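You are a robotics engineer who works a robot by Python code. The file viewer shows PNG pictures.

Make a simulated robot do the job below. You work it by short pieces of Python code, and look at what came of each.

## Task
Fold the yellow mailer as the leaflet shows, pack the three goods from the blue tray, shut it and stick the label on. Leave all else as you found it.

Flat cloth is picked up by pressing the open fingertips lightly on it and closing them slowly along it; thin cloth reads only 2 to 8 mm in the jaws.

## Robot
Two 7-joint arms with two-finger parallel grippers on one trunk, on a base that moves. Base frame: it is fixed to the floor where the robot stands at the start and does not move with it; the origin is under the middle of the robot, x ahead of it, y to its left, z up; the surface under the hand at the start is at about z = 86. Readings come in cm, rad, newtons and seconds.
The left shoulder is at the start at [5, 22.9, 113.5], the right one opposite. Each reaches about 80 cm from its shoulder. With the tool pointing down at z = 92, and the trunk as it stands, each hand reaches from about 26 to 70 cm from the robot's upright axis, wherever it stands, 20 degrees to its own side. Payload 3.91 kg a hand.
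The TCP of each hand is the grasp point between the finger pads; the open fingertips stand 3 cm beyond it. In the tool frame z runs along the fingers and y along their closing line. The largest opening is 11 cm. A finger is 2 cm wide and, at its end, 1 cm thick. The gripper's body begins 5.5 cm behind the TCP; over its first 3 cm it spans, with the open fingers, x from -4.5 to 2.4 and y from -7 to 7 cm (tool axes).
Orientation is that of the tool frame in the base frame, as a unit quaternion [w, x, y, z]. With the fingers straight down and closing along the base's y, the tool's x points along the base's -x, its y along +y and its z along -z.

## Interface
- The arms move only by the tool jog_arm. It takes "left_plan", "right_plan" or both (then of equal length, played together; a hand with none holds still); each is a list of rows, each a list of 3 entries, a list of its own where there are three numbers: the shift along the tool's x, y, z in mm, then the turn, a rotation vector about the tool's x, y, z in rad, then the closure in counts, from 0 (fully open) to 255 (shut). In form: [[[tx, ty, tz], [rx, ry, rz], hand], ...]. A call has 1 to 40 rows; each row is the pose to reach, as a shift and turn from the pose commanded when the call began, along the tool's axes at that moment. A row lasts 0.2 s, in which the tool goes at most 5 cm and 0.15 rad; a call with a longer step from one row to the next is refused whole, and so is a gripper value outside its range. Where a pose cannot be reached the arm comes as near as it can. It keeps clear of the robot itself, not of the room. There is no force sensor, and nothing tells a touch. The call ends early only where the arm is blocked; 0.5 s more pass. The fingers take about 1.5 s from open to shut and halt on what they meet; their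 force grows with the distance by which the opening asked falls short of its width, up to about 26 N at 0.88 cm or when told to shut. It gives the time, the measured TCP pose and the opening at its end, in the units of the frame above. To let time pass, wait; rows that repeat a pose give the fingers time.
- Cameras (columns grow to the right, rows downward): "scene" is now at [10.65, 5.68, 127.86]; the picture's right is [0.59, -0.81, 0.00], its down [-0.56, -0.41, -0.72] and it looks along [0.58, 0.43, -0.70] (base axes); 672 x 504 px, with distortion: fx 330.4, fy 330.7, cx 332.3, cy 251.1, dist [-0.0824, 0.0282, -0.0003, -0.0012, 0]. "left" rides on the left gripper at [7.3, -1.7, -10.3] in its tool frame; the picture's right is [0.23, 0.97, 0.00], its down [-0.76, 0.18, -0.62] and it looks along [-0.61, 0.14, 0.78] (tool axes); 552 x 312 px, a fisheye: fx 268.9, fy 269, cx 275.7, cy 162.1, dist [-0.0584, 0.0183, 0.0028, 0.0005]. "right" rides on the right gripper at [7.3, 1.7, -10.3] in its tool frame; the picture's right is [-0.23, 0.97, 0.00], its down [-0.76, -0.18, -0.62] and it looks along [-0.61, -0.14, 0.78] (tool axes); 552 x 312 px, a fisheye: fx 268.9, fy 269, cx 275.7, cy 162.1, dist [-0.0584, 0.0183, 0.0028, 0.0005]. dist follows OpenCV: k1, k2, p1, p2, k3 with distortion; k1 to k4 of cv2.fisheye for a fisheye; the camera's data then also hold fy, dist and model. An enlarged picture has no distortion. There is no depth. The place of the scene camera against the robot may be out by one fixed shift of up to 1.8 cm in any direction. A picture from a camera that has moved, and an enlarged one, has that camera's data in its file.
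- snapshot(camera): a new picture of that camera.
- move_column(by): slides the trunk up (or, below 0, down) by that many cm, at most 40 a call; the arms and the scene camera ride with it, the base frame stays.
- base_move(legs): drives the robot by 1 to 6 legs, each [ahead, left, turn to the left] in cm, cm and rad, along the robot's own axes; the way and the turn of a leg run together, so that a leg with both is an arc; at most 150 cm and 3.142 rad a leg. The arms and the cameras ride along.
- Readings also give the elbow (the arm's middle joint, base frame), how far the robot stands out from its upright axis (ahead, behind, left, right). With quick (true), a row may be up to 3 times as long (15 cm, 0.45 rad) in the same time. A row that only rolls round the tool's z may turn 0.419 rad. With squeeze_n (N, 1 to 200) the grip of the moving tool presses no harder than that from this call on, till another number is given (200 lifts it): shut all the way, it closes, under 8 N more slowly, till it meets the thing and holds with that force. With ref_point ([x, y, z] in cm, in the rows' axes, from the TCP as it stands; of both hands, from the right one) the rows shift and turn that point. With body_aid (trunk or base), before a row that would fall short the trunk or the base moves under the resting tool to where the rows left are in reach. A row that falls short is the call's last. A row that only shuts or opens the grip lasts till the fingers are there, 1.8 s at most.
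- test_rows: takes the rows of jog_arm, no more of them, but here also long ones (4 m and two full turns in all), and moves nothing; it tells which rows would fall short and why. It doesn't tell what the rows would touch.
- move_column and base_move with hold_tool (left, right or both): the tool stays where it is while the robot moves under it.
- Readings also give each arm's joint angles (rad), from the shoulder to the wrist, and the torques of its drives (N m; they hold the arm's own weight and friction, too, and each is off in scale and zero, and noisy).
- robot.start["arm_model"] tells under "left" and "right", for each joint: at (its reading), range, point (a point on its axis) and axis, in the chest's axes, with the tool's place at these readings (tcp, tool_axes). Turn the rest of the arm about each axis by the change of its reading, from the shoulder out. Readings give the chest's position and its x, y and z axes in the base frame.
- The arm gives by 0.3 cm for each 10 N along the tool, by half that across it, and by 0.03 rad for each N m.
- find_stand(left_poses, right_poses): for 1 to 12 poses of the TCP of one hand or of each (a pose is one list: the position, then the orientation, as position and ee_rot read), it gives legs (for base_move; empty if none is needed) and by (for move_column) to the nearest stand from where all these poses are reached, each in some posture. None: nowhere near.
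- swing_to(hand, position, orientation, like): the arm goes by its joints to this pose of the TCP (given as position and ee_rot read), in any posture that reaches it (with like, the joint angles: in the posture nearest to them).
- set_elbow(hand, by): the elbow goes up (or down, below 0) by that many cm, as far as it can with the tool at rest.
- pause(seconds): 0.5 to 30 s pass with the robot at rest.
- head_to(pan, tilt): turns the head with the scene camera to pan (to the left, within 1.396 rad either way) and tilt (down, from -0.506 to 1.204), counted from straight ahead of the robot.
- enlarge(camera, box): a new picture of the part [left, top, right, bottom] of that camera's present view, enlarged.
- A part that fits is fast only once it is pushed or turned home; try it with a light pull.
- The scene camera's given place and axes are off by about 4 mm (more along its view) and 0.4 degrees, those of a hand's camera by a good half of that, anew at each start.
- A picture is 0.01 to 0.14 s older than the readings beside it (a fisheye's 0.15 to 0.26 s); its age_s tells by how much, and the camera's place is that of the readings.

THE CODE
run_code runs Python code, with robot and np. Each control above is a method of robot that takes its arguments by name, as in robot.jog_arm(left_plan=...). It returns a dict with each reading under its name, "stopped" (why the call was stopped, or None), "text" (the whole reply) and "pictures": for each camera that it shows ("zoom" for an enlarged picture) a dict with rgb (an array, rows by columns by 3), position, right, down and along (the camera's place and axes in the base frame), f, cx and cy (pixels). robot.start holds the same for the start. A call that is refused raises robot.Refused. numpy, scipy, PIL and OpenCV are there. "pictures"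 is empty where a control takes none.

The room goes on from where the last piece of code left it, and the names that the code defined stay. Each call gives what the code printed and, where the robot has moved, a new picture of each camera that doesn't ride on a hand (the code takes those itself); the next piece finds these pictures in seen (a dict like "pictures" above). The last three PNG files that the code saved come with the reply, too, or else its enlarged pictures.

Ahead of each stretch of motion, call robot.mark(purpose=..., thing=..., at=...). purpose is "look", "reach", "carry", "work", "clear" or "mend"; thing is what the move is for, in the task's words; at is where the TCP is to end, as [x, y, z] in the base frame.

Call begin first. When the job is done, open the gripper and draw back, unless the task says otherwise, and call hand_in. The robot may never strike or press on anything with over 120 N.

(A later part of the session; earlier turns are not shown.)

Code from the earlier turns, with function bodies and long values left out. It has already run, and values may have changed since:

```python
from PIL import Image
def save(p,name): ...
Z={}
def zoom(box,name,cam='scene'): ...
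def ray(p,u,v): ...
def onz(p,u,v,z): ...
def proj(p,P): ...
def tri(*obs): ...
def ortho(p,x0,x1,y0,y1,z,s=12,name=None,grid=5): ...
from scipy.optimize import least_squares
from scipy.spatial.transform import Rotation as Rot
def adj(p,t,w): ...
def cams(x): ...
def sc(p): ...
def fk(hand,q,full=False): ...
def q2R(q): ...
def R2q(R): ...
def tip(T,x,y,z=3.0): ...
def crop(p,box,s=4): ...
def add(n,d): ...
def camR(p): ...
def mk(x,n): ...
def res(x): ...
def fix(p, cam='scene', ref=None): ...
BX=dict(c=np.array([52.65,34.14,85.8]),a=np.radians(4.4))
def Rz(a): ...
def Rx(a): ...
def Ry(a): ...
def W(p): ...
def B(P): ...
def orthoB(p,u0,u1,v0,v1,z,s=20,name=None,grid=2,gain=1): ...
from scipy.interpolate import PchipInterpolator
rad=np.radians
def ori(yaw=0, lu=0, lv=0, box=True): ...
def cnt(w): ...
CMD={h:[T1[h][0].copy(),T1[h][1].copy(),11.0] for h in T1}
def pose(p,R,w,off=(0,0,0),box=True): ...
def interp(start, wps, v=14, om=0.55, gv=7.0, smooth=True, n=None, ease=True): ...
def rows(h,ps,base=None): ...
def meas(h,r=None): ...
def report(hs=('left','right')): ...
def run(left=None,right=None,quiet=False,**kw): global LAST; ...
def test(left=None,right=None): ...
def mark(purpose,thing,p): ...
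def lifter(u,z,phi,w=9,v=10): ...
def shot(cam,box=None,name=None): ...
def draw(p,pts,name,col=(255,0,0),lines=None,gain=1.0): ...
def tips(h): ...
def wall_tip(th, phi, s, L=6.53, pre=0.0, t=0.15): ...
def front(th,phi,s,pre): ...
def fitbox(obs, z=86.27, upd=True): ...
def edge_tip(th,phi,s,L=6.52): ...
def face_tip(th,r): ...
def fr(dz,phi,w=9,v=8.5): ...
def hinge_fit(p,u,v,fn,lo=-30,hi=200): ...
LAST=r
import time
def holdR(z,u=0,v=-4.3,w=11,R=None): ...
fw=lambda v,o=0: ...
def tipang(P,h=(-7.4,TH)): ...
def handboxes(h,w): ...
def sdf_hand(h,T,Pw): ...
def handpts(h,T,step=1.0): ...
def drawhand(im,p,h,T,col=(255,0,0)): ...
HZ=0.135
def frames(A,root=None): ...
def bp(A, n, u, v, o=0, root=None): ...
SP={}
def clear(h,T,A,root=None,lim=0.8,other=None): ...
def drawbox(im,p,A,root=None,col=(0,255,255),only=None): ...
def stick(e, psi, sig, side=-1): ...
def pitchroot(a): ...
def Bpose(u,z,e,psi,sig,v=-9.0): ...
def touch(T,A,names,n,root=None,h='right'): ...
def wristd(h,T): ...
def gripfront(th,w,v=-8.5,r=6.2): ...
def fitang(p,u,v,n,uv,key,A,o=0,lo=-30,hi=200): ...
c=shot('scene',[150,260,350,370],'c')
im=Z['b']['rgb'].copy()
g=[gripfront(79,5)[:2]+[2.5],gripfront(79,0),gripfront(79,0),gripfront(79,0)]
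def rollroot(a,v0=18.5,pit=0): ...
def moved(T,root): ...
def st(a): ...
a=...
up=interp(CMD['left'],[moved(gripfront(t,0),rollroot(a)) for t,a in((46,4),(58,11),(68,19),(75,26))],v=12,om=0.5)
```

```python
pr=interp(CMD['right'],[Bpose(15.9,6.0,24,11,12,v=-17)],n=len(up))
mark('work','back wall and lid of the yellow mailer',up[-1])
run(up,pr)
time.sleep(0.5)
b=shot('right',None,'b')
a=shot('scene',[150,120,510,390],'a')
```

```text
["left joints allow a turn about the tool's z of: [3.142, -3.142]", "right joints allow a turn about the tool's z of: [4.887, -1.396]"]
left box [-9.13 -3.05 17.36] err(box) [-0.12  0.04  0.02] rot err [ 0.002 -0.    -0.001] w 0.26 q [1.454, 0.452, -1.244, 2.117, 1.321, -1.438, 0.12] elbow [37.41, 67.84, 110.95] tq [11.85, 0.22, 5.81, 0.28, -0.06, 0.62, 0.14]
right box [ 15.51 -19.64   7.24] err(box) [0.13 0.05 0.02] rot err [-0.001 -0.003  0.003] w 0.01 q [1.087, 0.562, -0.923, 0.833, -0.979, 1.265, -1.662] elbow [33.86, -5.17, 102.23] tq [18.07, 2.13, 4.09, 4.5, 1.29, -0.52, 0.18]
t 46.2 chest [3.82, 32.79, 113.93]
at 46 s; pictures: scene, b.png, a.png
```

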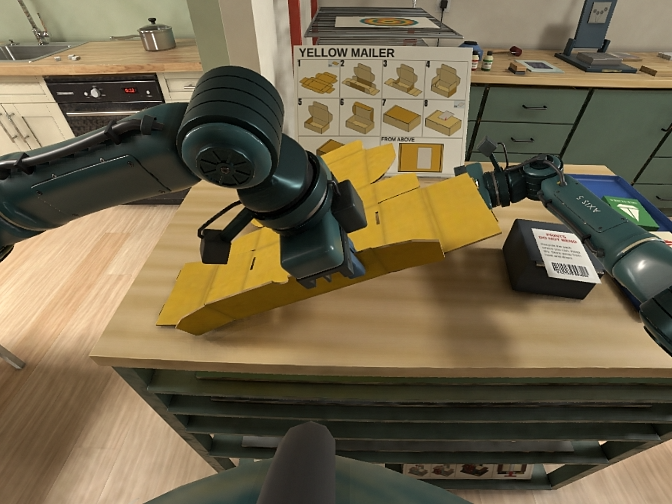

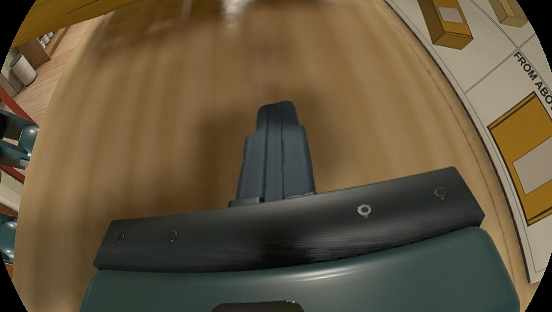

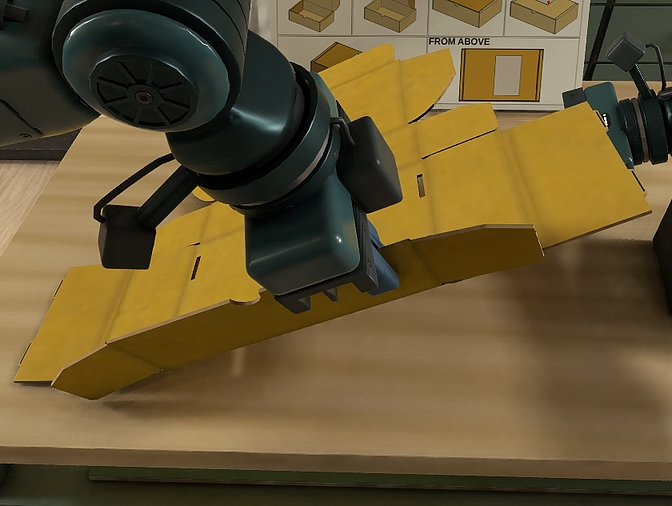

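```python
def fitstate(obs,A0,free,root0=None,rootfree=(),sig=25,show=True):
    # obs: (pic,px,py,panel,u,v[,o]); rootfree: subset of 0..5 (shift u,v,z; turn u,v,z)
    root0=root0 or (np.eye(3),np.zeros(3)); rootfree=list(rootfree)
    def un(x):
        A={**A0,**{k:x[i] for i,k in enumerate(free)}}; d=np.zeros(6); d[rootfree]=x[len(free):]
        R=Rot.from_rotvec(rad(d[3:])).as_matrix(); return A,(R@root0[0],root0[1]+d[:3]),d
    def f(x):
        A,root,d=un(x); F=frames(A,root); r=[]
        for o in obs:
            R,t=F[o[3]]; r+=list((proj(o[0],W(R@np.array([o[4],o[5],HZ+(o[6] if len(o)>6 else HZ)])+t))[0]-o[1:3])/1.5)
        return np.array(r+[(A[k]-A0.get(k,0))/sig for k in free]+list(d/[1,1,1,6,6,6]))
    s=least_squares(f,[A0.get(k,0) for k in free]+[0]*len(rootfree)); A,root,d=un(s.x)
    if show: print({k:round(float(A[k]),1) for k in free},'root',d.round(2),'res',(1.5*np.linalg.norm(s.fun[:2*len(obs)].reshape(-1,2),axis=1)).round(1))
    return A,root
def over(p,A,root=None,name='e',hands=()):
    im=p['rgb'].copy(); drawbox(im,p,A,root)
    for h in hands: drawhand(im,p,h,[*meas(h),LAST[h+'_width']])
    Image.fromarray(im).save(name+'.png')
a=Z['a']
obs=[(a,420,186,'base',3.85,-11.18),(a,422,158,'base',7.61,-11.65),(a,497,129,'beR',8.2,-18.55),(a,491,104,'beR',12.25,-18.55),(a,408,123,'lid',14.3,-10.7),(a,450,47,'wR',26,-16.4),(a,397,60,'lid',28.5,-10.75),(a,651,211,'iR',-6.85,-25.4),(a,586,102,'iR',6.9,-25.4),(a,195,268,'base',3.85,11.18),(a,14,380,'iL',-6.85,25.4),(a,68,268,'iL',6.9,25.4),(a,412,240,'front',-13.92,-11.55),(a,107,341,'front',-13.92,11.55),(a,533,224,'feR',-12.15,-18.55),(a,52,386,'feL',-12.15,18.55),(a,514,127,'oR',7.6,-18.4)]
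A1,root1=fitstate(obs,st(26),['front','back','lid','beR','wR','oR','iR','oL','feR','feL'],rollroot(26,pit=-9),range(6))
over(a,A1,root1)
print([bp(A1,'lid',u,-10.7,0,root1) for u in(14.3,20,28)], np.degrees(Rot.from_matrix(root1[0]).as_euler('yxz')))
for v in(-13,-10,-8.5): print(v,clear('right',Bpose(15.6,5.6,24,12,8,v=v),A1,root1,lim=1.5))
```

```text
{'front': 72.9, 'back': -1.0, 'lid': 0.1, 'beR': -2.1, 'wR': 0.6, 'oR': -2.5, 'iR': 5.8, 'oL': 13.9, 'feR': -4.3, 'feL': -9.0} root [ 0.19  0.37  0.66  0.65 -7.52  3.17] res [ 1.4  0.6  3.7  1.1  0.7  0.5  2.7  1.8  1.6  1.2  1.3  2.6  1.1  0.6  2.2  0.5 14.9]
[array([14.318, -8.111, 12.165]), array([20.015, -8.222, 12.023]), array([28.011, -8.379, 11.825])] [  0.657 -25.324  -0.446]
-13 []
-10 []
-8.5 []
at 46 s; pictures: e.png
```

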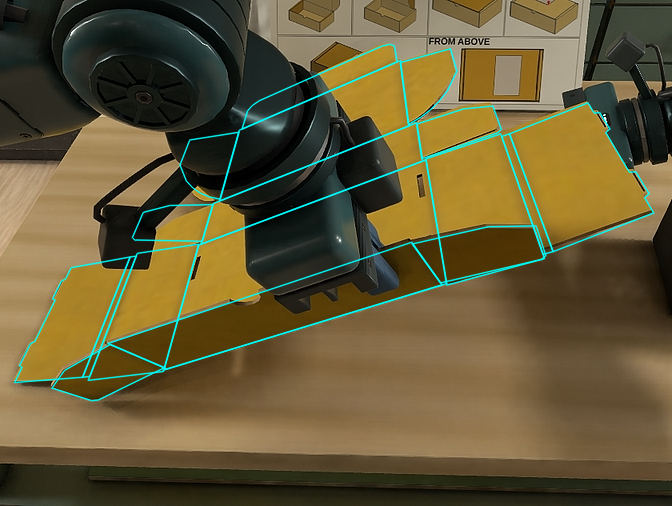

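```python
def propped(a,T,A,names=('wR','lid')):
    # pitch at which the blank, rolled by a, rests on the right fingers
    for pit in np.arange(35,-0.1,-0.5):
        root=rollroot(a,pit=pit); F=frames(A,root); P=W(np.vstack([SP[k]@F[k][0].T+F[k][1] for k in names]))
        if min(v.min() for v in sdf_hand('right',T,P).values())<HZ: return pit
    return 0
A=dict(front=73)
for par in [(19,9.3,14,18,25,-12),(19,9.3,14,18,40,-12.3),(19.5,9.0,16,16,30,-12.3)]:
    T=Bpose(*par[:5],v=par[5]); print(par,round(wristd('right',T),1),clear('right',T,A1,root1,lim=1.2))
    for a in(20,15,10,5,0):
        pit=propped(a,T,A); print('  ',a,pit,clear('right',T,A,rollroot(a,pit=pit),lim=1.2))
    for pit in(18,12,6,0):
        for bk in np.arange(70,0,-1):
            if any(s.startswith(('wR/f','lid/f')) for s in clear('right',T,dict(front=73,back=bk),pitchroot(pit),lim=0)): break
        print('  press',pit,bk,clear('right',T,dict(front=73,back=bk),pitchroot(pit),lim=1.2))
```

```text
(19, 9.3, 14, 18, 25, -12) 57.1 []
   20 0 ['wR/f+ 0.5', 'wR/f- 0.8']
   15 5.0 ['wR/f+ -0.1', 'wR/f- 0.2']
   10 11.5 ['beR/rail 0.9', 'wR/f+ -0.1', 'wR/f- 0.2']
   5 18.0 ['beR/rail 0.8', 'wR/f+ -0.1', 'wR/f- 0.1']
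   0 24.5 ['wR/f+ -0.2', 'wR/f- -0.1']
  press 18 15 ['wR/f+ 0.0', 'wR/f- -0.0']
  press 12 28 ['wR/f+ 0.1', 'wR/f- -0.1']
  press 6 41 ['wR/f+ 0.3', 'wR/f- -0.1']
  press 0 52 ['wR/f+ 0.5', 'wR/f- -0.1']
(19, 9.3, 14, 18, 40, -12.3) 57.1 []
   20 0 ['wR/f+ 0.4', 'wR/f- 1.0']
   15 5.0 ['wR/f+ -0.1', 'wR/f- 0.4']
   10 11.5 ['wR/f+ -0.2', 'wR/f- 0.3']
   5 18.5 ['beR/rail 1.0', 'wR/f+ -0.1', 'wR/f- 0.5']
   0 25.0 ['wR/f+ -0.1', 'wR/f- 0.3']
  press 18 15 ['wR/f+ -0.1', 'wR/f- 0.2']
  press 12 27 ['wR/f+ -0.1', 'wR/f- -0.0']
  press 6 39 ['wR/f+ -0.1', 'wR/f- -0.1']
  press 0 50 ['wR/f+ 0.0', 'wR/f- -0.2']
(19.5, 9.0, 16, 16, 30, -12.3) 58.3 []
   20 0 ['wR/f+ 0.7', 'wR/f- 1.2']
   15 4.5 ['wR/f+ -0.1', 'wR/f- 0.4']
   10 11.0 ['wR/f+ -0.1', 'wR/f- 0.3']
   5 17.5 ['wR/f+ -0.1', 'wR/f- 0.3']
   0 24.0 ['wR/f+ -0.0', 'wR/f- 0.1']
  press 18 12 ['wR/f+ -0.1', 'wR/f- -0.1']
  press 12 25 ['wR/f+ -0.0', 'wR/f- -0.1']
  press 6 38 ['wR/f+ 0.3', 'wR/f- -0.0']
  press 0 49 ['wR/f+ 0.4', 'wR/f- -0.1']
at 46 s; pictures: none, as the robot has not moved
```

```python
B1=Bpose(19.3,9.2,15,17,32,v=-12)
pr=interp(CMD['right'],[B1],v=9,om=0.45)
dn=interp(CMD['left'],[moved(gripfront(75,0),rollroot(a)) for a in(18,10,4,0)],v=9,om=0.4)
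pl=[CMD['left']]*(len(pr)-2)+dn
test(pl,pr)
mark('work','back wall and lid of the yellow mailer',pr[-1])
run(pl,pr)
time.sleep(0.5)
b=shot('right',None,'b')
c=shot('left',None,'c')
a=shot('scene',[150,90,510,360],'a')
```

```text
12 every row is in reach
["left joints allow a turn about the tool's z of: [3.142, -3.142]", "right joints allow a turn about the tool's z of: [5.236, -1.047]"]
left box [-8.82 -8.49  6.25] err(box) [0.18 0.01 0.13] rot err [ 0.006 -0.012  0.025] w 0.29 q [1.45, 0.045, -1.571, 1.772, 1.185, -1.642, 0.168] elbow [39.8, 55.42, 110.1] tq [10.44, -2.08, 5.41, 2.07, 0.57, 0.81, -0.53]
right box [ 18.44 -14.95   9.77] err(box) [-0.01 -0.17 -0.21] rot err [-0.005  0.003 -0.001] w 0.01 q [1.066, 0.457, -0.827, 0.822, -0.972, 1.119, -1.967] elbow [34.84, -2.14, 101.39] tq [21.31, 0.61, 4.04, 5.94, 1.85, -0.66, 0.16]
t 49.2 chest [3.82, 32.8, 113.93]
at 49 s; pictures: scene, b.png, c.png, a.png
```

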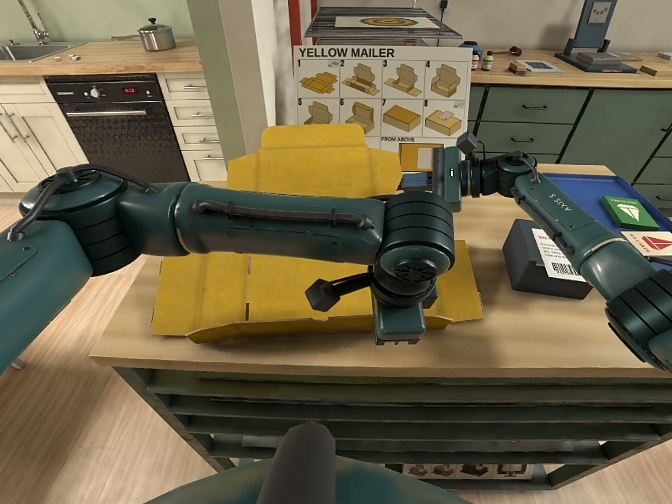

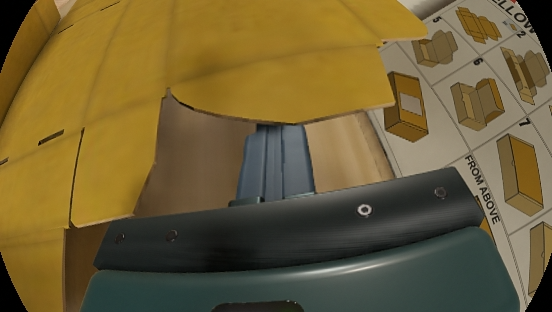

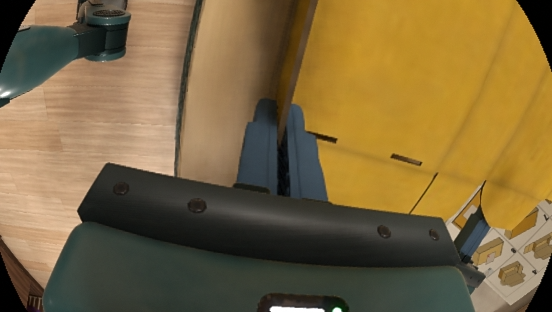

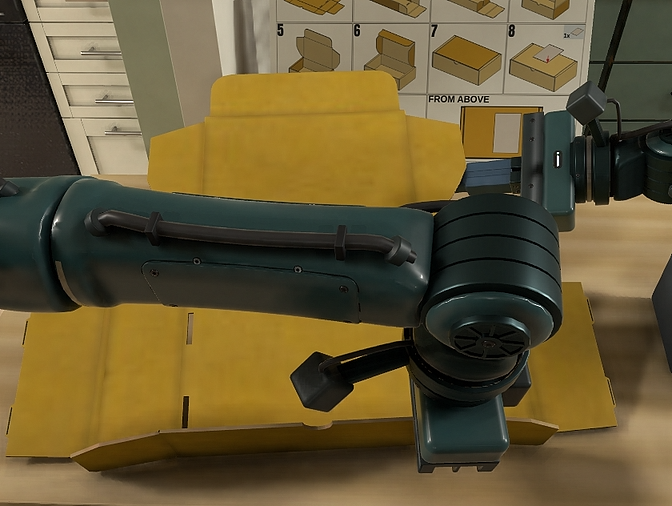

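```python
a,b,c=Z['a'],Z['b'],Z['c']
obs=[(b,52,138,'base',3.85,-11.18),(b,84,128,'base',7.61,-11.65),(b,168,88,'lid',14.3,-10.7),(b,396,104,'wR',26,-16.4),(b,378,47,'lid',28.0,-10.7),(b,133,215,'beR',12.25,-18.55),(b,79,226,'beR',8.2,-18.55),
(c,406,159,'base',3.85,-11.18),(c,437,173,'base',7.61,-11.65),(c,485,182,'lid',14.3,-10.7),
(a,190,328,'base',3.85,11.18),(a,5,456,'iL',-6.85,25.4),(a,618,424,'iR',-6.85,-25.4),(a,588,282,'iR',6.9,-25.4),(a,150,137,'wL',26,16.4),(a,461,126,'wR',26,-16.4),(a,160,431,'front',-13.92,11.55),(a,70,455,'feL',-12.15,18.55),(a,559,425,'feR',-12.15,-18.55),(a,30,313,'iL',6.9,25.4)]
A2,root2=fitstate(obs,dict(front=90,back=10),['front','back','lid','beR','wR','wL','oR','oL','feR','feL'],pitchroot(18),range(6))
print(np.degrees(Rot.from_matrix(root2[0]).as_euler('yxz')),[bp(A2,'base',-7.4,v,-HZ,root2) for v in(-11.85,11.85)])
over(b,A2,root2,'b',['right']); over(a,A2,root2,'a')
print(clear('right',[*meas('right'),0],A2,root2))
d=shot('right',[200,70,360,190],'d')
```

```text
{'front': 94.9, 'back': 1.1, 'lid': -1.7, 'beR': 0.3, 'wR': 5.9, 'wL': 0.8, 'oR': 3.2, 'oL': -0.1, 'feR': -4.8, 'feL': -7.3} root [-0.35  0.65  0.38  0.32 -3.98  3.47] res [2.8 1.6 2.8 1.7 1.9 1.4 3.7 1.7 1.7 2.6 2.  3.5 2.2 6.2 0.6 3.1 1.2 1.4 0.9 7.9]
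[-21.983   0.195   3.482] [array([ -6.837, -11.585,  -0.145]), array([-8.277, 12.071, -0.064])]
['wR/f+ -0.2', 'wR/f- 0.0']
at 49 s; pictures: b.png, a.png, d.png
```

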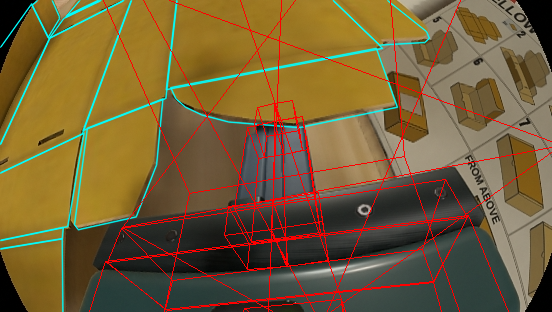

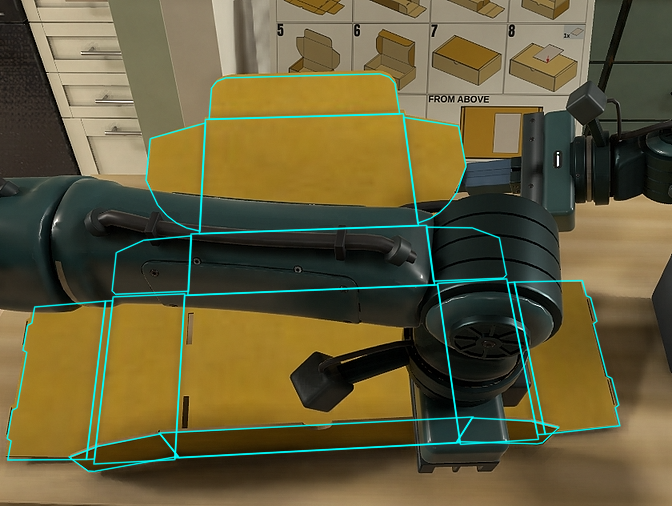

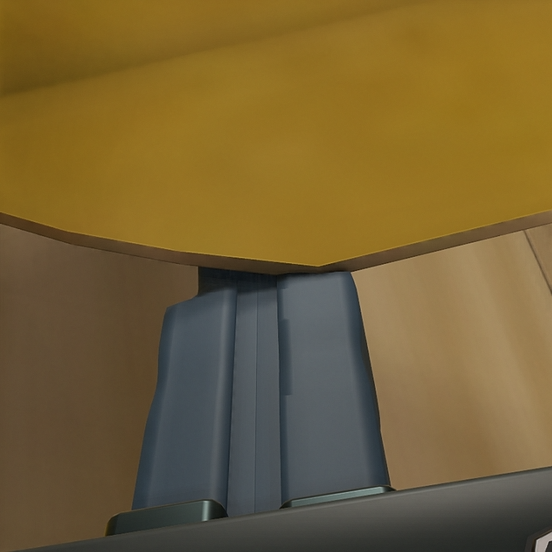

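```python
fc=W([-7.56,0.24,0]); BX['a']+=rad(3.4); BX['c']=fc+Rz(BX['a'])@np.array([7.4,0,0]); print(BX)
def pressA(u,z,w,lean=2,v=-8.3):
    R=ori(-90,lean,0); s=1 if (R@[0,1,0])[0]>0 else -1
    return pose([u,v,z],R,w,off=(0,s*w/2,3))
op=[CMD['left'][:2]+[10.0]]
pl=op+interp(op[0],[pressA(-2.9,3.0,10,-8),pressA(-2.6,1.3,10,-2)+[4],pressA(-2.4,-0.05,10)+[3]],v=6,om=0.4)
mark('work','back wall and lid of the yellow mailer',pl[-1])
run(pl)
report(['right'])
time.sleep(0.5)
b=shot('right',None,'b')
c=shot('left',None,'c')
a=shot('scene',[150,90,510,360],'a')
```

```text
{'c': array([50.923, 34.809, 86.   ]), 'a': np.float64(0.06764774212562605)}
["left joints allow a turn about the tool's z of: [2.967, -3.142]"]
left box [-7.29 -8.47  3.89] err(box) [ 0.   -0.17  0.77] rot err [ 0.    -0.029  0.003] w 9.92 q [1.367, 0.054, -1.503, 1.536, 1.37, -1.62, -0.037] elbow [39.38, 55.66, 107.85] tq [8.1, -1.37, 1.85, 0.22, 0.54, 0.7, -0.27]
t 52.4 chest [3.83, 32.84, 113.97]
right box [ 17.72 -16.72   9.73] err(box) [ 0.04 -0.19 -0.25] rot err [-0.003  0.001 -0.   ] w 0.01 q [1.066, 0.452, -0.826, 0.813, -0.97, 1.121, -1.972] elbow [34.82, -1.92, 101.48] tq [23.02, 0.94, 4.77, 6.85, 2.52, -0.57, 0.24]
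t 52.4 chest [3.83, 32.84, 113.97]
at 53 s; pictures: scene, b.png, c.png, a.png
```

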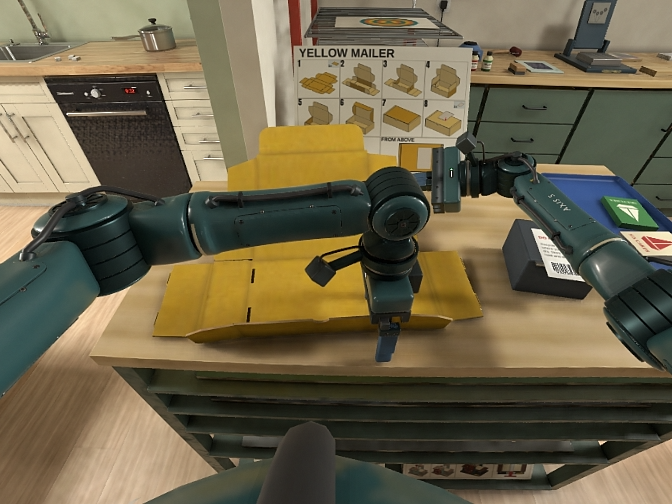

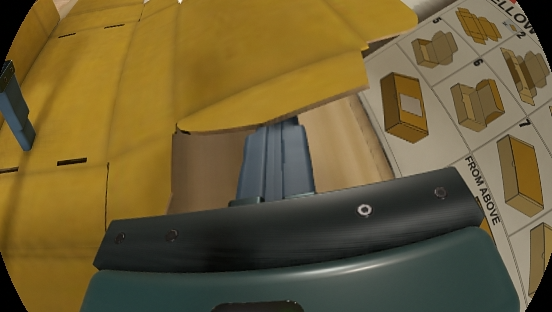

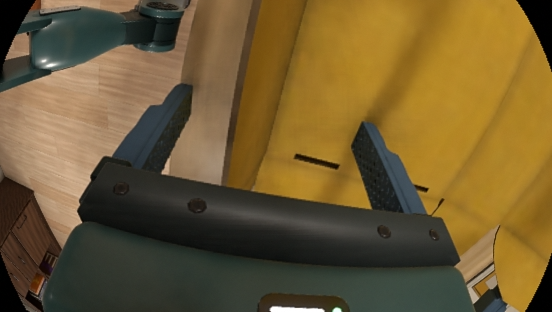

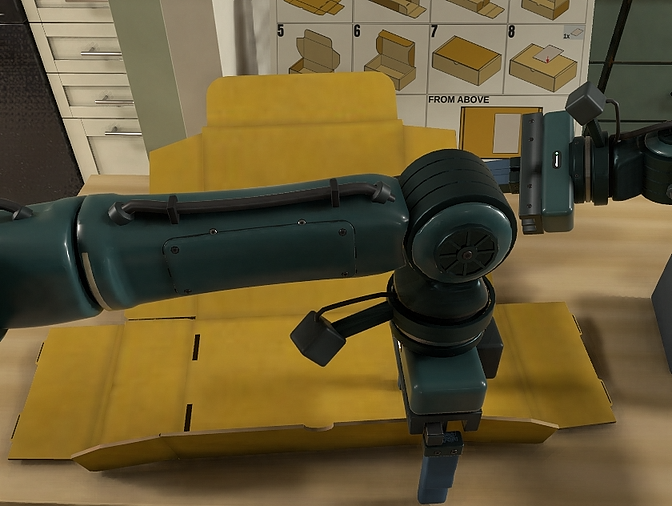

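```python
a,b,c=Z['a'],Z['b'],Z['c']
obs=[(b,72,161,'base',3.85,-11.18),(b,108,163,'base',7.61,-11.65),(b,177,124,'lid',14.3,-10.7),(b,367,86,'wR',26,-16.4),(b,361,52,'lid',28.0,-10.7),(b,114,27,'base',3.85,11.18),(b,67,35,'base',-3.93,11.18),
(c,317,162,'base',-3.93,-11.18),(c,443,199,'base',7.61,-11.65),(c,498,226,'lid',14.3,-10.7),
(a,196,347,'base',3.85,11.18),(a,7,458,'iL',-6.85,25.4),(a,617,422,'iR',-6.85,-25.4),(a,567,302,'iR',6.9,-25.4),(a,149,152,'wL',26,16.4),(a,456,129,'wR',26,-16.4),(a,160,434,'front',-13.92,11.55),(a,72,457,'feL',-12.15,18.55),(a,559,425,'feR',-12.15,-18.55),(a,47,326,'iL',6.9,25.4),(a,202,128,'lid',28.5,10.75),(a,401,119,'lid',28.5,-10.75)]
A2,root2=fitstate(obs,dict(front=80,back=35,wR=20),['front','back','lid','wR','wL','oR','oL','feR','feL'],pitchroot(6),range(6))
print(np.degrees(Rot.from_matrix(root2[0]).as_euler('yxz')),[bp(A2,'base',-7.4,v,-HZ,root2) for v in(-11.85,11.85)])
over(b,A2,root2,'b'); over(a,A2,root2,'a')
print(clear('right',[*meas('right'),0],A2,root2))
print(B(tips('left')))
def jac(h,q):
    P,R,pts,axs=fk(h,q,True); return np.array([np.concatenate([np.cross(axs[i],(P-pts[i])/100),axs[i]]) for i in range(7)])
J=jac('right',LAST['right_joint angles']); dt=np.array(LAST['right_joint torques'])-np.array([18.5,2.0,4.1,4.5,1.3,-0.52,0.15])
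print(np.linalg.lstsq(J[:,:3],dt,rcond=None)[0])
d=shot('right',[160,50,400,190],'d')
```

```text
{'front': 76.9, 'back': 22.1, 'lid': 8.0, 'wR': 26.2, 'wL': -0.5, 'oR': 1.8, 'oL': 2.7, 'feR': -5.3, 'feL': -6.5} root [ 0.02  0.02 -0.21 -0.09  0.48  0.46] res [4.  1.5 1.5 4.8 2.1 1.4 2.1 2.9 1.5 3.5 0.6 1.5 0.4 2.  0.4 1.5 0.5 2.2 0.6 2.  0.7 1.7]
[-5.525 -0.092  0.462] [array([ -7.294, -11.886,  -0.128]), array([-7.485, 11.813, -0.166])]
['wR/f+ 0.0', 'wR/f- -0.1']
[[ -2.292  -7.49    0.862]
 [-12.332  -7.521   0.919]
 [ -2.286  -9.41    0.861]
 [-12.326  -9.441   0.918]]
[-1.259  1.56   6.747]
at 53 s; pictures: b.png, a.png, d.png
```

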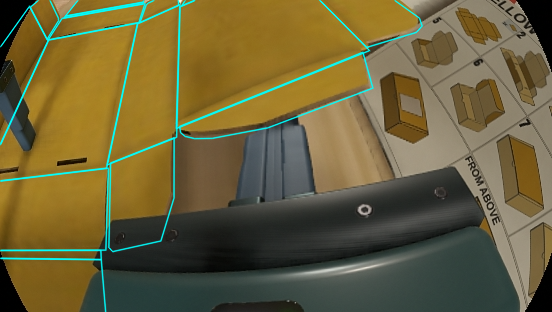

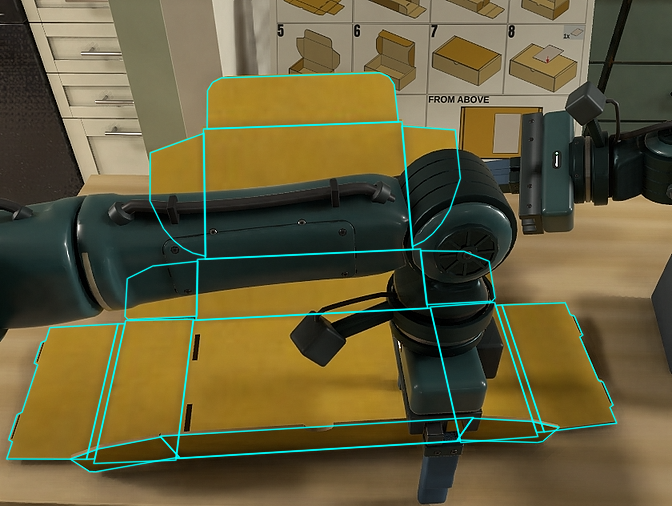

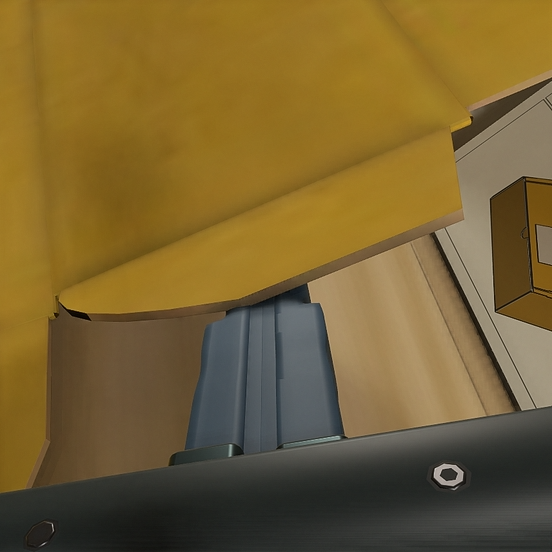

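```python
Tm=[*meas('right'),0]; F2=frames(A2,root2); Rw,tw=F2['wR']
for y in(-1,0,1):
    P=tip(Tm,1,y); print(y,Rw.T@(B(P)-tw))
toolp=(1,0,3); m=Rw.T@(B(tip(Tm,1,0))-tw)
def sweep(th,pit,e,psi,sig,be=8,wr=26,push=0.25):
    A=dict(front=77,back=th,lid=be,wR=wr); R0,t0=pitchroot(pit); root=(Rz(rad(0.46))@R0,t0)
    R,t=frames(A,root)['wR']; n=frames(A,root)['lid'][0][:,2]
    T=pose(R@m+t+push*n,stick(e,psi,sig),0,off=toolp); return T,A,root
seq=[(22,5.5,15,17,32),(35,4.5,14,16,44),(50,3,13,14,58),(65,1.5,12,12,72),(82,0.5,11,10,86),(100,0,11,9,100)]
pA=pressA(-2.4,-0.3,10)
for s in seq:
    T,A,root=sweep(*s); print(s,B(T[0]).round(1),round(wristd('right',T),1),clear('right',T,A,root,other=pA),clear('left',pA,A,root,lim=2))
print(B(CMD['right'][0]))
pr=interp(CMD['right'],[sweep(*s)[0] for s in seq[1:]],v=6.5,om=0.45); test(None,pr)
```

```text
-1 [ 20.175 -13.963   0.15 ]
0 [ 21.157 -14.086   0.007]
1 [ 22.139 -14.208  -0.137]
(22, 5.5, 15, 17, 32) [ 17.8 -16.8  10. ] 58.9 ['wR/f+ -0.2', 'wR/f- -0.3'] ['base/f+ -0.6', 'front/rail 2.0', 'table -0.33']
(35, 4.5, 14, 16, 44) [ 16.  -16.8  11.9] 57.2 ['wR/f+ -0.2', 'wR/f- -0.3'] ['base/f+ -0.6', 'front/rail 2.0', 'table -0.33']
(50, 3, 13, 14, 58) [ 13.6 -16.8  13.3] 55.3 ['wR/f+ -0.2', 'wR/f- -0.3'] ['base/f+ -0.6', 'front/rail 1.9', 'table -0.33']
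(65, 1.5, 12, 12, 72) [ 10.8 -16.8  14.2] 53.2 ['wR/f+ -0.2', 'wR/f- -0.2'] ['base/f+ -0.6', 'front/rail 1.9', 'table -0.33']
(82, 0.5, 11, 10, 86) [  7.2 -16.8  14.4] 50.4 ['wR/f+ -0.2', 'wR/f- -0.2'] ['base/f+ -0.6', 'front/rail 1.8', 'table -0.33']
(100, 0, 11, 9, 100) [  3.2 -16.8  13.6] 47.1 ['wR/f+ -0.1', 'wR/f- -0.2'] ['base/f+ -0.6', 'front/rail 1.8', 'table -0.33']
[ 17.677 -16.527   9.976]
16 every row is in reach
at 53 s; pictures: scene
```

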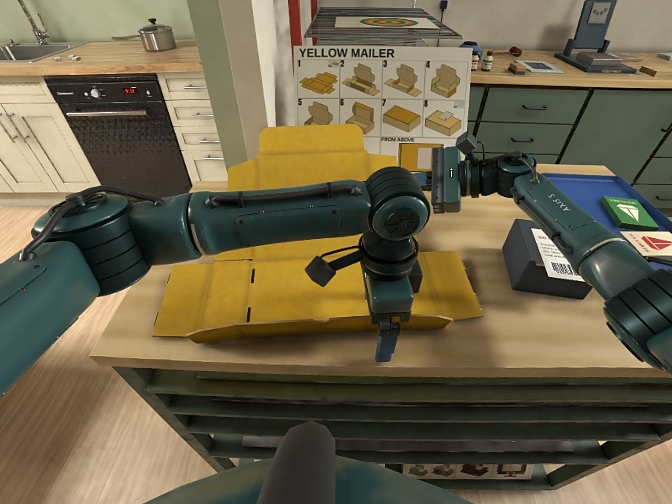

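```python
def sh(T,d): return [T[0]+Rz(BX['a'])@np.array(d,float)]+list(T[1:])
pr=interp(CMD['right'],[sh(sweep(*s)[0],[0,0.25,0]) for s in seq[1:]],v=6.5,om=0.45)
pl=interp(CMD['left'],[pressA(-2.4,-0.3,10,lean=4)],n=4)
mark('work','back wall and lid of the yellow mailer',pr[-1])
run(pl,pr)
time.sleep(0.5)
b=shot('right',None,'b')
c=shot('left',None,'c')
a=shot('scene',[150,70,510,360],'a')
```

```text
["left joints allow a turn about the tool's z of: [2.793, -3.142]", "right joints allow a turn about the tool's z of: [6.283, -0.175]"]
left box [-7.07 -8.41  3.53] err(box) [ 0.11 -0.11  0.49] rot err [ 0.    -0.02   0.004] w 9.95 q [1.354, 0.049, -1.492, 1.497, 1.4, -1.625, -0.066] elbow [39.46, 55.22, 107.2] tq [9.7, -1.47, 2.92, 1.56, 0.81, 0.19, -0.06]
right box [  3.22 -16.53  13.63] err(box) [ 0.03  0.02 -0.  ] rot err [ 0.001  0.001 -0.002] w 0.01 q [0.703, 0.724, -0.557, 1.52, -0.977, 1.169, -2.946] elbow [26.17, -9.6, 96.95] tq [12.94, 2.47, 3.6, 5.09, 1.33, -0.36, 0.12]
t 56.4 chest [3.85, 32.84, 113.97]
at 56 s; pictures: scene, b.png, c.png, a.png
```

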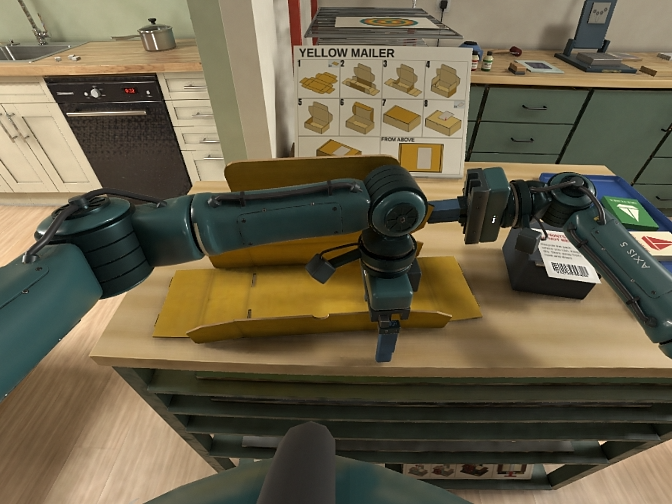

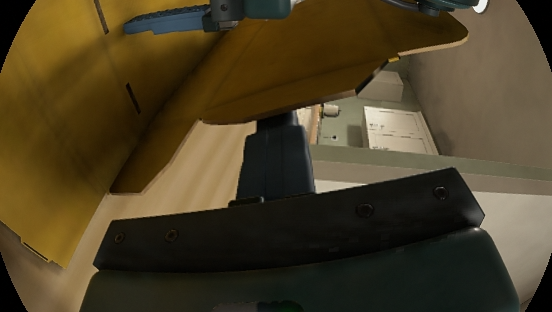

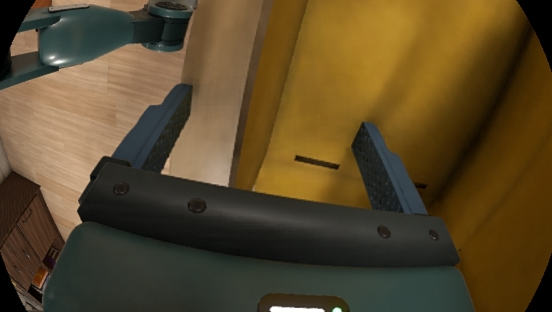

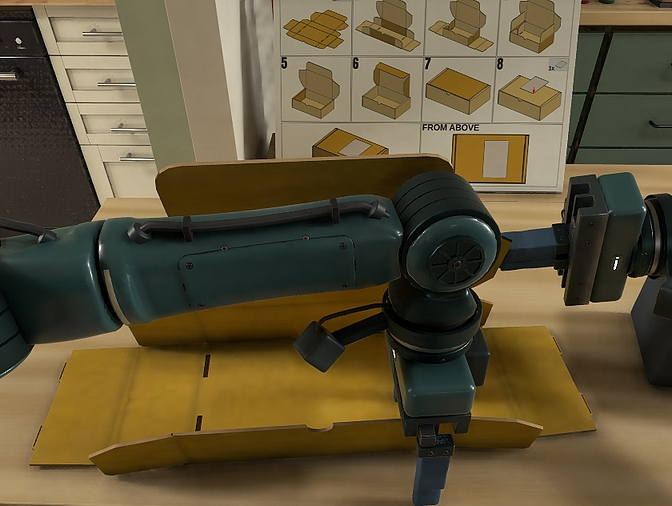

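```python
a,b,c=Z['a'],Z['b'],Z['c']
obs=[(b,133,98,'base',3.85,-11.18),(b,200,120,'lid',14.3,-10.7),(b,356,92,'wR',26,-16.4),(b,112,192,'beR',8.2,-18.55),(b,141,191,'beR',12.25,-18.55),(b,399,57,'lid',28.5,-10.75),(b,63,267,'iR',6.9,-25.4),
(c,317,162,'base',-3.93,-11.18),
(a,206,366,'base',3.85,11.18),(a,27,464,'iL',-6.85,25.4),(a,596,428,'iR',-6.85,-25.4),(a,546,326,'iR',6.9,-25.4),(a,173,437,'front',-13.92,11.55),(a,90,457,'feL',-12.15,18.55),(a,543,427,'feR',-12.15,-18.55),(a,72,350,'iL',6.9,25.4),(a,176,165,'flap',34.5,8.7,0),(a,425,154,'flap',34.5,-8.7,0)]
A2,root2=fitstate(obs,dict(front=77,back=100,lid=8,wR=26),['front','back','lid','wR','beR','feR','feL'],None,[0,1,5])
over(b,A2,root2,'b'); over(a,A2,root2,'a')
print(clear('right',[*meas('right'),0],A2,root2),clear('left',[*meas('left'),10],A2,root2,lim=4))
print(B(tips('left')))
```

```text
{'front': 72.8, 'back': 99.8, 'lid': 13.1, 'wR': 17.6, 'beR': 3.6, 'feR': -4.1, 'feL': -5.1} root [0.05 0.12 0.   0.   0.   0.57] res [ 1.  10.   1.1  5.   3.5  0.5  5.1  1.2  1.1  1.5  1.8  1.4  3.2  4.3  0.7  1.   6.4 10.9]
['wR/f+ -0.2', 'wR/f- -0.3'] ['base/f+ -0.0', 'front/f- 2.6', 'front/rail 2.6', 'front/conn 4.0', 'lid/body 4.0', 'lid/flange 3.5', 'lid/wrist 2.5', 'flap/flange 3.5', 'flap/wrist 0.5', 'feR/f- 3.4', 'feR/rail 3.0', 'wR/body 3.9', 'wR/wrist 3.2', 'oR/f+ 2.2', 'table 0.24']
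[[ -2.192  -7.428   0.285]
 [-12.249  -7.473   0.783]
 [ -2.183  -9.348   0.284]
 [-12.241  -9.393   0.783]]
at 56 s; pictures: b.png, a.png
```

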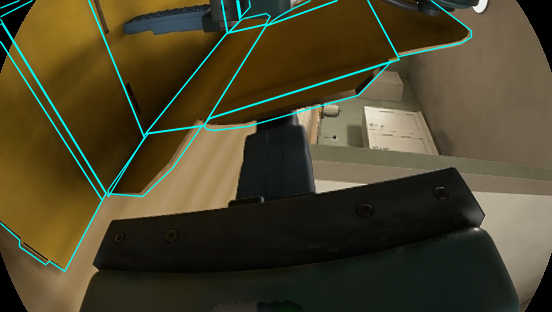

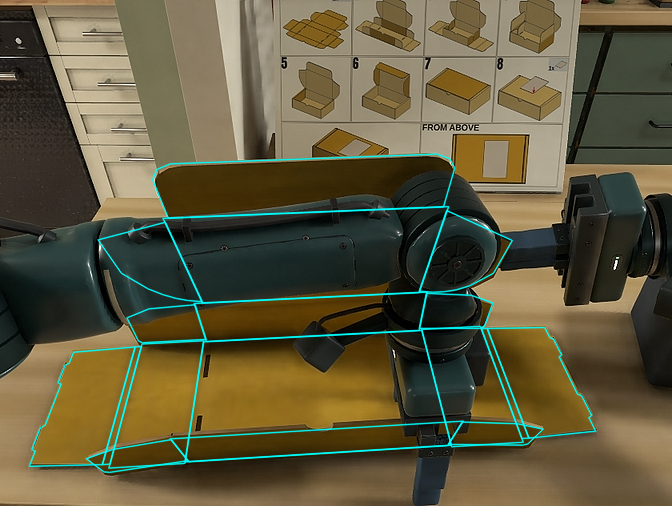

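```python
def rebase(root):
    BX['c']=W(root[1]*[1,1,0]); BX['a']+=np.arctan2(root[0][1,0],root[0][0,0]); print('BX',BX['c'].round(2),round(np.degrees(BX['a']),2))
rebase(root2)
Tm=[*meas('right'),0]; A2['wR']=20
Rw,tw=frames(A2)['wR']; m=Rw.T@(B(tip(Tm,1,0))-tw); print(m)
def sweep2(th,e,psi,sig,be=12,wr=20):
    A=dict(front=74,back=th,lid=be,wR=wr); R,t=frames(A)['wR']; n=frames(A)['lid'][0][:,2]
    T=pose(R@m+t,stick(e,psi,sig),0,off=(1,0,3)); T=touch(T,A,['wR'],n); return T,A
def stopA(u,z,lean,w): return lifter(u,z,lean,w=w,v=-8.4)
seqB=[(100,11,9,100),(102,12,9,99),(106,14,9,98),(120,20,9,96),(138,28,9,94)]
seqA=[None,(-10.2,0.65,6,7.6),(-8.2,0.7,16,5.0),(-8.0,0.95,36,4.8),(-8.0,1.15,56,4.8)]
LB=[];LA=[]
for sb,sa in zip(seqB,seqA):
    T,A=sweep2(*sb); Ta=stopA(*sa) if sa else CMD['left']; LB.append(T); LA.append(Ta)
    print(sb,B(T[0]).round(1),clear('right',T,A,other=Ta),clear('left',Ta,A,lim=1.5))
print(B(CMD['right'][0]))
def timed(start,wps,ns):
    # waypoints reached after the given numbers of rows, on one smooth curve
    pts=[start]+list(wps); t=np.concatenate([[0],np.cumsum(ns)])
    qs=Rot.from_matrix([p[1] for p in pts]).as_quat()
    for i in range(1,len(qs)):
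        if qs[i]@qs[i-1]<0: qs[i]*=-1
    Y=np.hstack([np.array([p[0] for p in pts]),qs,np.array([[p[2]] for p in pts])])
    y=PchipInterpolator(t,Y)(np.arange(1,t[-1]+1)) if len(pts)>2 else Y[0]+(Y[1]-Y[0])*(np.arange(1,t[-1]+1)/t[-1])[:,None]
    out=[[a[:3],Rot.from_quat(a[3:7]).as_matrix(),float(a[7])] for a in y]; al=[start]+out
    ms=max(np.linalg.norm(b[0]-a[0]) for a,b in zip(al[:-1],al[1:])); mr=max(Rot.from_matrix(a[1].T@b[1]).magnitude() for a,b in zip(al[:-1],al[1:]))
    if ms>4.9 or mr>0.148: print('TOO FAST',round(ms,2),round(mr,3))
    return out
ns=[3,3,4,5]
pl=timed(CMD['left'],LA[1:],ns); pr=timed(CMD['right'],LB[1:],ns); test(pl,pr)
```

```text
BX [50.97 34.94 86.  ] 4.45
[ 21.291 -13.843   0.139]
(100, 11, 9, 100) [  3.3 -16.7  13.8] ['wR/f+ 0.1', 'wR/f- -0.0'] ['base/f+ -0.5', 'flap/wrist 0.7', 'table -0.37']
(102, 12, 9, 99) [  2.9 -16.7  13.6] ['wR/f+ 0.1', 'wR/f- -0.0'] ['base/f+ 1.2', 'front/f- 1.5', 'table 0.55']
(106, 14, 9, 98) [  2.1 -16.6  13.4] ['wR/f+ 0.2', 'wR/f- 0.0'] ['base/f- 0.8', 'front/f- 0.5', 'table 0.42']
(120, 20, 9, 96) [ -0.6 -16.6  11.9] ['wR/f+ 0.3', 'wR/f- 0.0'] ['base/f- 0.9', 'front/f- 0.2', 'table 0.36']
(138, 28, 9, 94) [ -3.3 -16.4   9.3] ['wR/f+ 0.5', 'wR/f- -0.0'] ['base/f- 0.9', 'front/f+ 1.0', 'front/f- 0.2', 'lid/f+ 1.3', 'lid/rail 0.8', 'flap/f+ 1.2', 'flap/rail -0.3', 'flap/body -0.6', 'flap/flange 1.3', 'wR/rail 1.3', 'table 0.32']
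[  2.97  -16.712  13.634]
15 every row is in reach
at 56 s; pictures: scene
```

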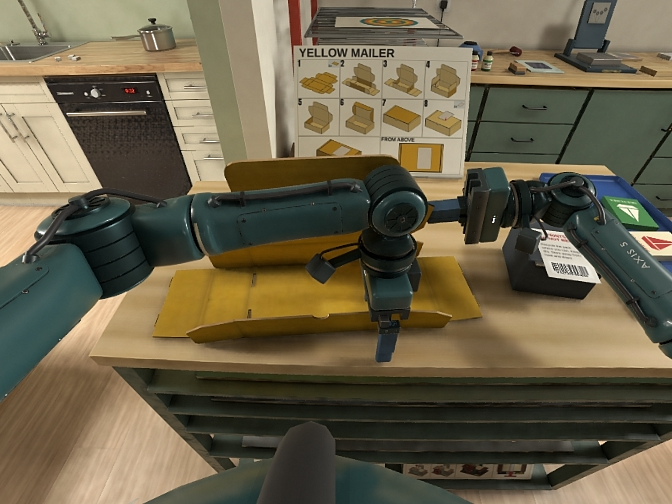

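```python
LA[-1]=stopA(-8.0,1.2,60,4.7)
LB2=[sh(T,d) for T,d in zip(LB[1:],[(-0.3,0,-0.15),(-0.3,0,-0.15),(-0.2,0,-0.15),(-0.1,0,-0.15)])]
ns=[3,3,4,5]
pl=timed(CMD['left'],LA[1:],ns); pr=timed(CMD['right'],LB2,ns); test(pl,pr)
mark('work','back wall and lid of the yellow mailer',pr[-1])
run(pl,pr)
time.sleep(0.5)
b=shot('right',None,'b')
c=shot('left',None,'c')
a=shot('scene',[150,160,510,430],'a')
```

```text
15 every row is in reach
["left joints allow a turn about the tool's z of: [4.014, -3.491]", "right joints allow a turn about the tool's z of: [6.283, -0.349]"]
left box [-9.5  -8.37  4.89] err(box) [-0.07  0.03  0.15] rot err [-0.     0.006 -0.006] w 4.87 q [1.491, -0.148, -1.981, 1.932, 0.522, -1.89, 0.646] elbow [39.01, 49.56, 110.74] tq [13.11, -0.05, 6.04, 0.45, -1.18, -0.7, 0.04]
right box [ -3.41 -16.48   9.17] err(box) [ 0.04 -0.09  0.02] rot err [-0.001 -0.002 -0.006] w 0.01 q [0.651, 0.935, -0.686, 1.822, -1.162, 1.073, -2.669] elbow [22.47, -14.2, 99.66] tq [9.92, 3.31, 3.67, 4.8, 1.13, -0.21, 0.16]
t 59.9 chest [3.9, 32.89, 114.0]
at 60 s; pictures: scene, b.png, c.png, a.png
```

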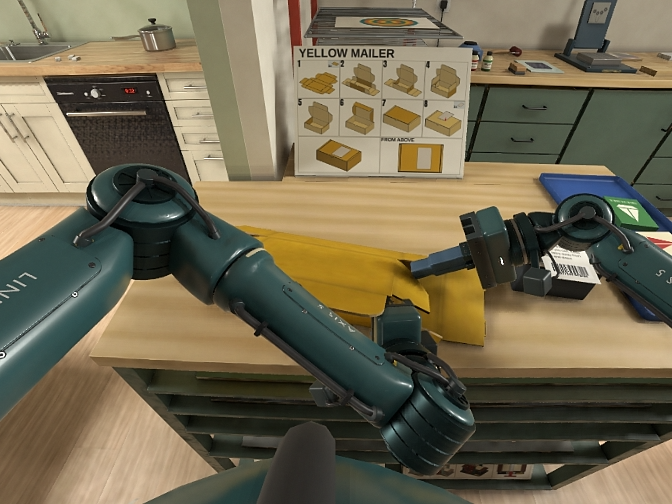

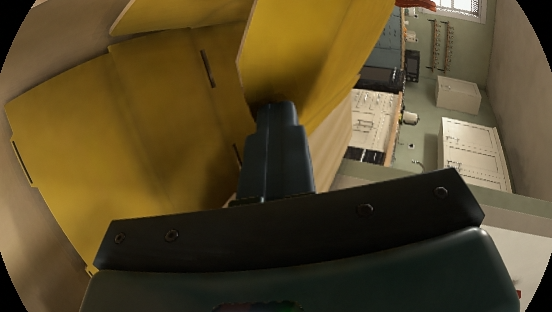

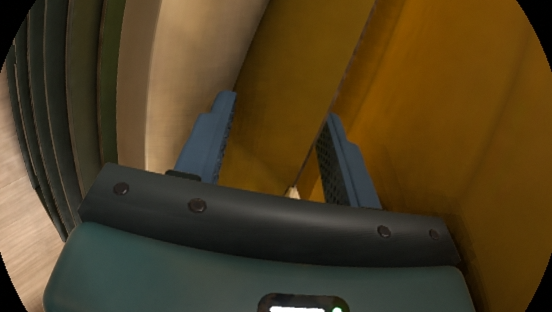

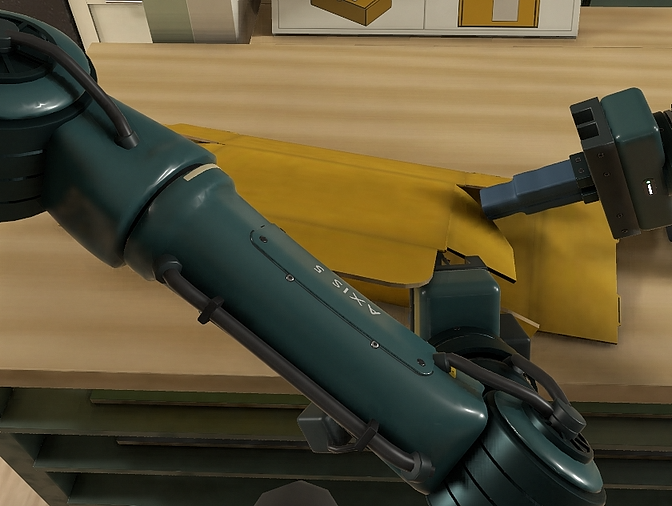

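```python
a,b,c=Z['a'],Z['b'],Z['c']
obs=[(b,208,68,'base',-3.93,-11.18),(b,5,103,'iR',-6.85,-25.4),(b,92,280,'iR',6.9,-25.4),(b,108,47,'oR',-7.55,-18.4),(b,237,60,'wR',26,-16.4,-HZ),
(a,618,343,'iR',-6.85,-25.4),(a,516,280,'wR',26,-16.4,-HZ),(a,447,248,'wR',28,-10.7,-HZ),(a,540,325,'feR',-12.15,-18.55,0),(a,457,185,'lid',14.3,-10.7,-HZ)]
A2,root2=fitstate(obs,dict(front=72,back=135,lid=12,wR=20),['front','back','lid','wR'],(Rz(rad(-12)),np.array([1.7,-1.6,0])),[0,1,5])
print(np.degrees(Rot.from_matrix(root2[0]).as_euler('yxz')),root2[1])
over(b,A2,root2,'b'); over(a,A2,root2,'a')
d=shot('scene',[225,205,445,335],'d')
```

```text
{'front': 63.8, 'back': 105.7, 'lid': 64.1, 'wR': 14.2} root [ 1.1  -0.25  0.    0.    0.   -6.97] res [ 6.3  4.  19.   4.5 22.7  1.9 18.7  3.4  0.3 30. ]
[  0.      0.    -18.969] [ 2.797 -1.853  0.   ]
at 60 s; pictures: b.png, a.png, d.png
```

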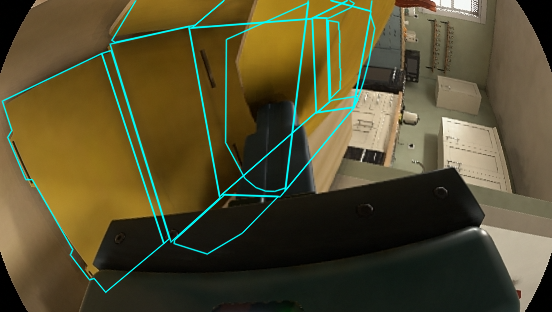

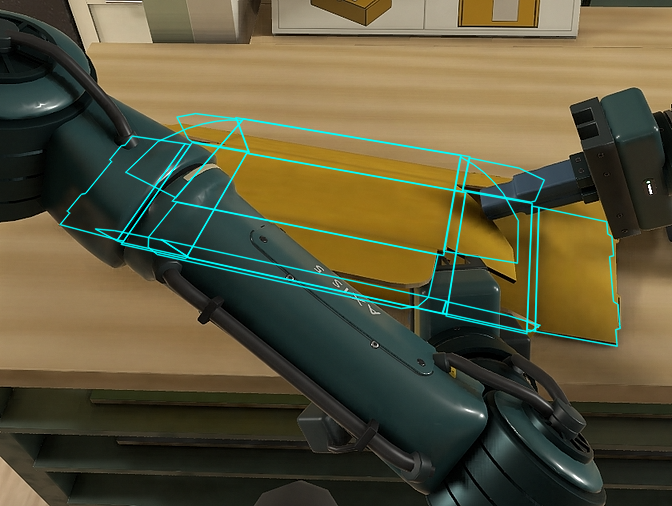

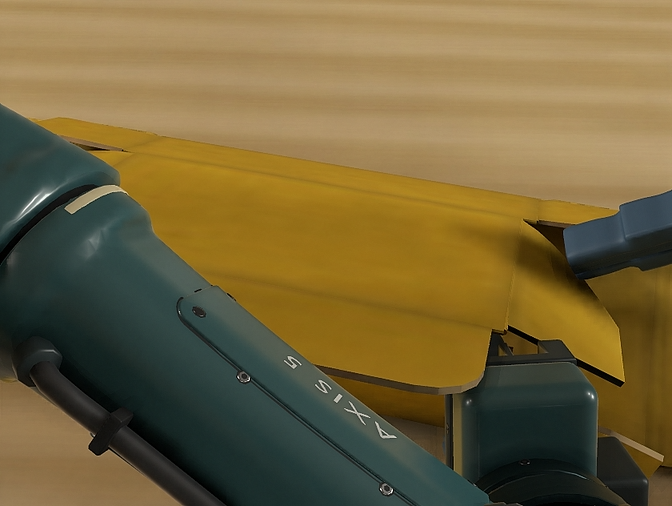

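```python
d=Z['d']
obs=[(b,208,68,'base',-3.93,-11.18),(b,5,103,'iR',-6.85,-25.4),(b,108,47,'oR',-7.55,-18.4),(b,238,62,'wR',20.6,-16.4,-HZ),
(a,618,343,'iR',-6.85,-25.4),(d,624,382,'wR',26,-16.4,-HZ),(d,619,324,'wR',20.6,-16.4,-HZ),(d,508,326,'wR',28,-10.7,-HZ),(a,540,325,'feR',-12.15,-18.55,0),(d,524,220,'lid',14.3,-10.7,-HZ),(d,135,151,'lid',14.3,10.7,-HZ),(d,445,389,'flap',34.5,-8.7,-HZ)]
A2,root2=fitstate(obs,dict(front=72,back=135,lid=12,wR=20),['front','back','lid','wR','feR','flap'],(Rz(rad(-16)),np.array([2.2,-1.7,0])),[0,1,5])
print(np.degrees(Rot.from_matrix(root2[0]).as_euler('yxz')),root2[1])
over(b,A2,root2,'b'); over(d,A2,root2,'a')
print(clear('right',[*meas('right'),0],A2,root2),clear('left',[*meas('left'),4.87],A2,root2))
```

```text
{'front': 80.4, 'back': 129.3, 'lid': 24.3, 'wR': 26.1, 'feR': -9.6, 'flap': 1.7} root [-0.19  0.32  0.    0.    0.   -1.13] res [ 8.1  5.4  8.5 29.9  2.6  4.2  6.2  4.8  0.3  8.6 11.2  4.3]
[  0.      0.    -17.134] [ 2.012 -1.382  0.   ]
['wR/f- 0.6'] ['base/f- 0.4', 'front/f+ 0.5', 'front/f- -0.2', 'flap/rail -0.2', 'flap/body -0.3', 'feR/f- 0.6', 'table 0.41']
at 60 s; pictures: b.png, a.png
```

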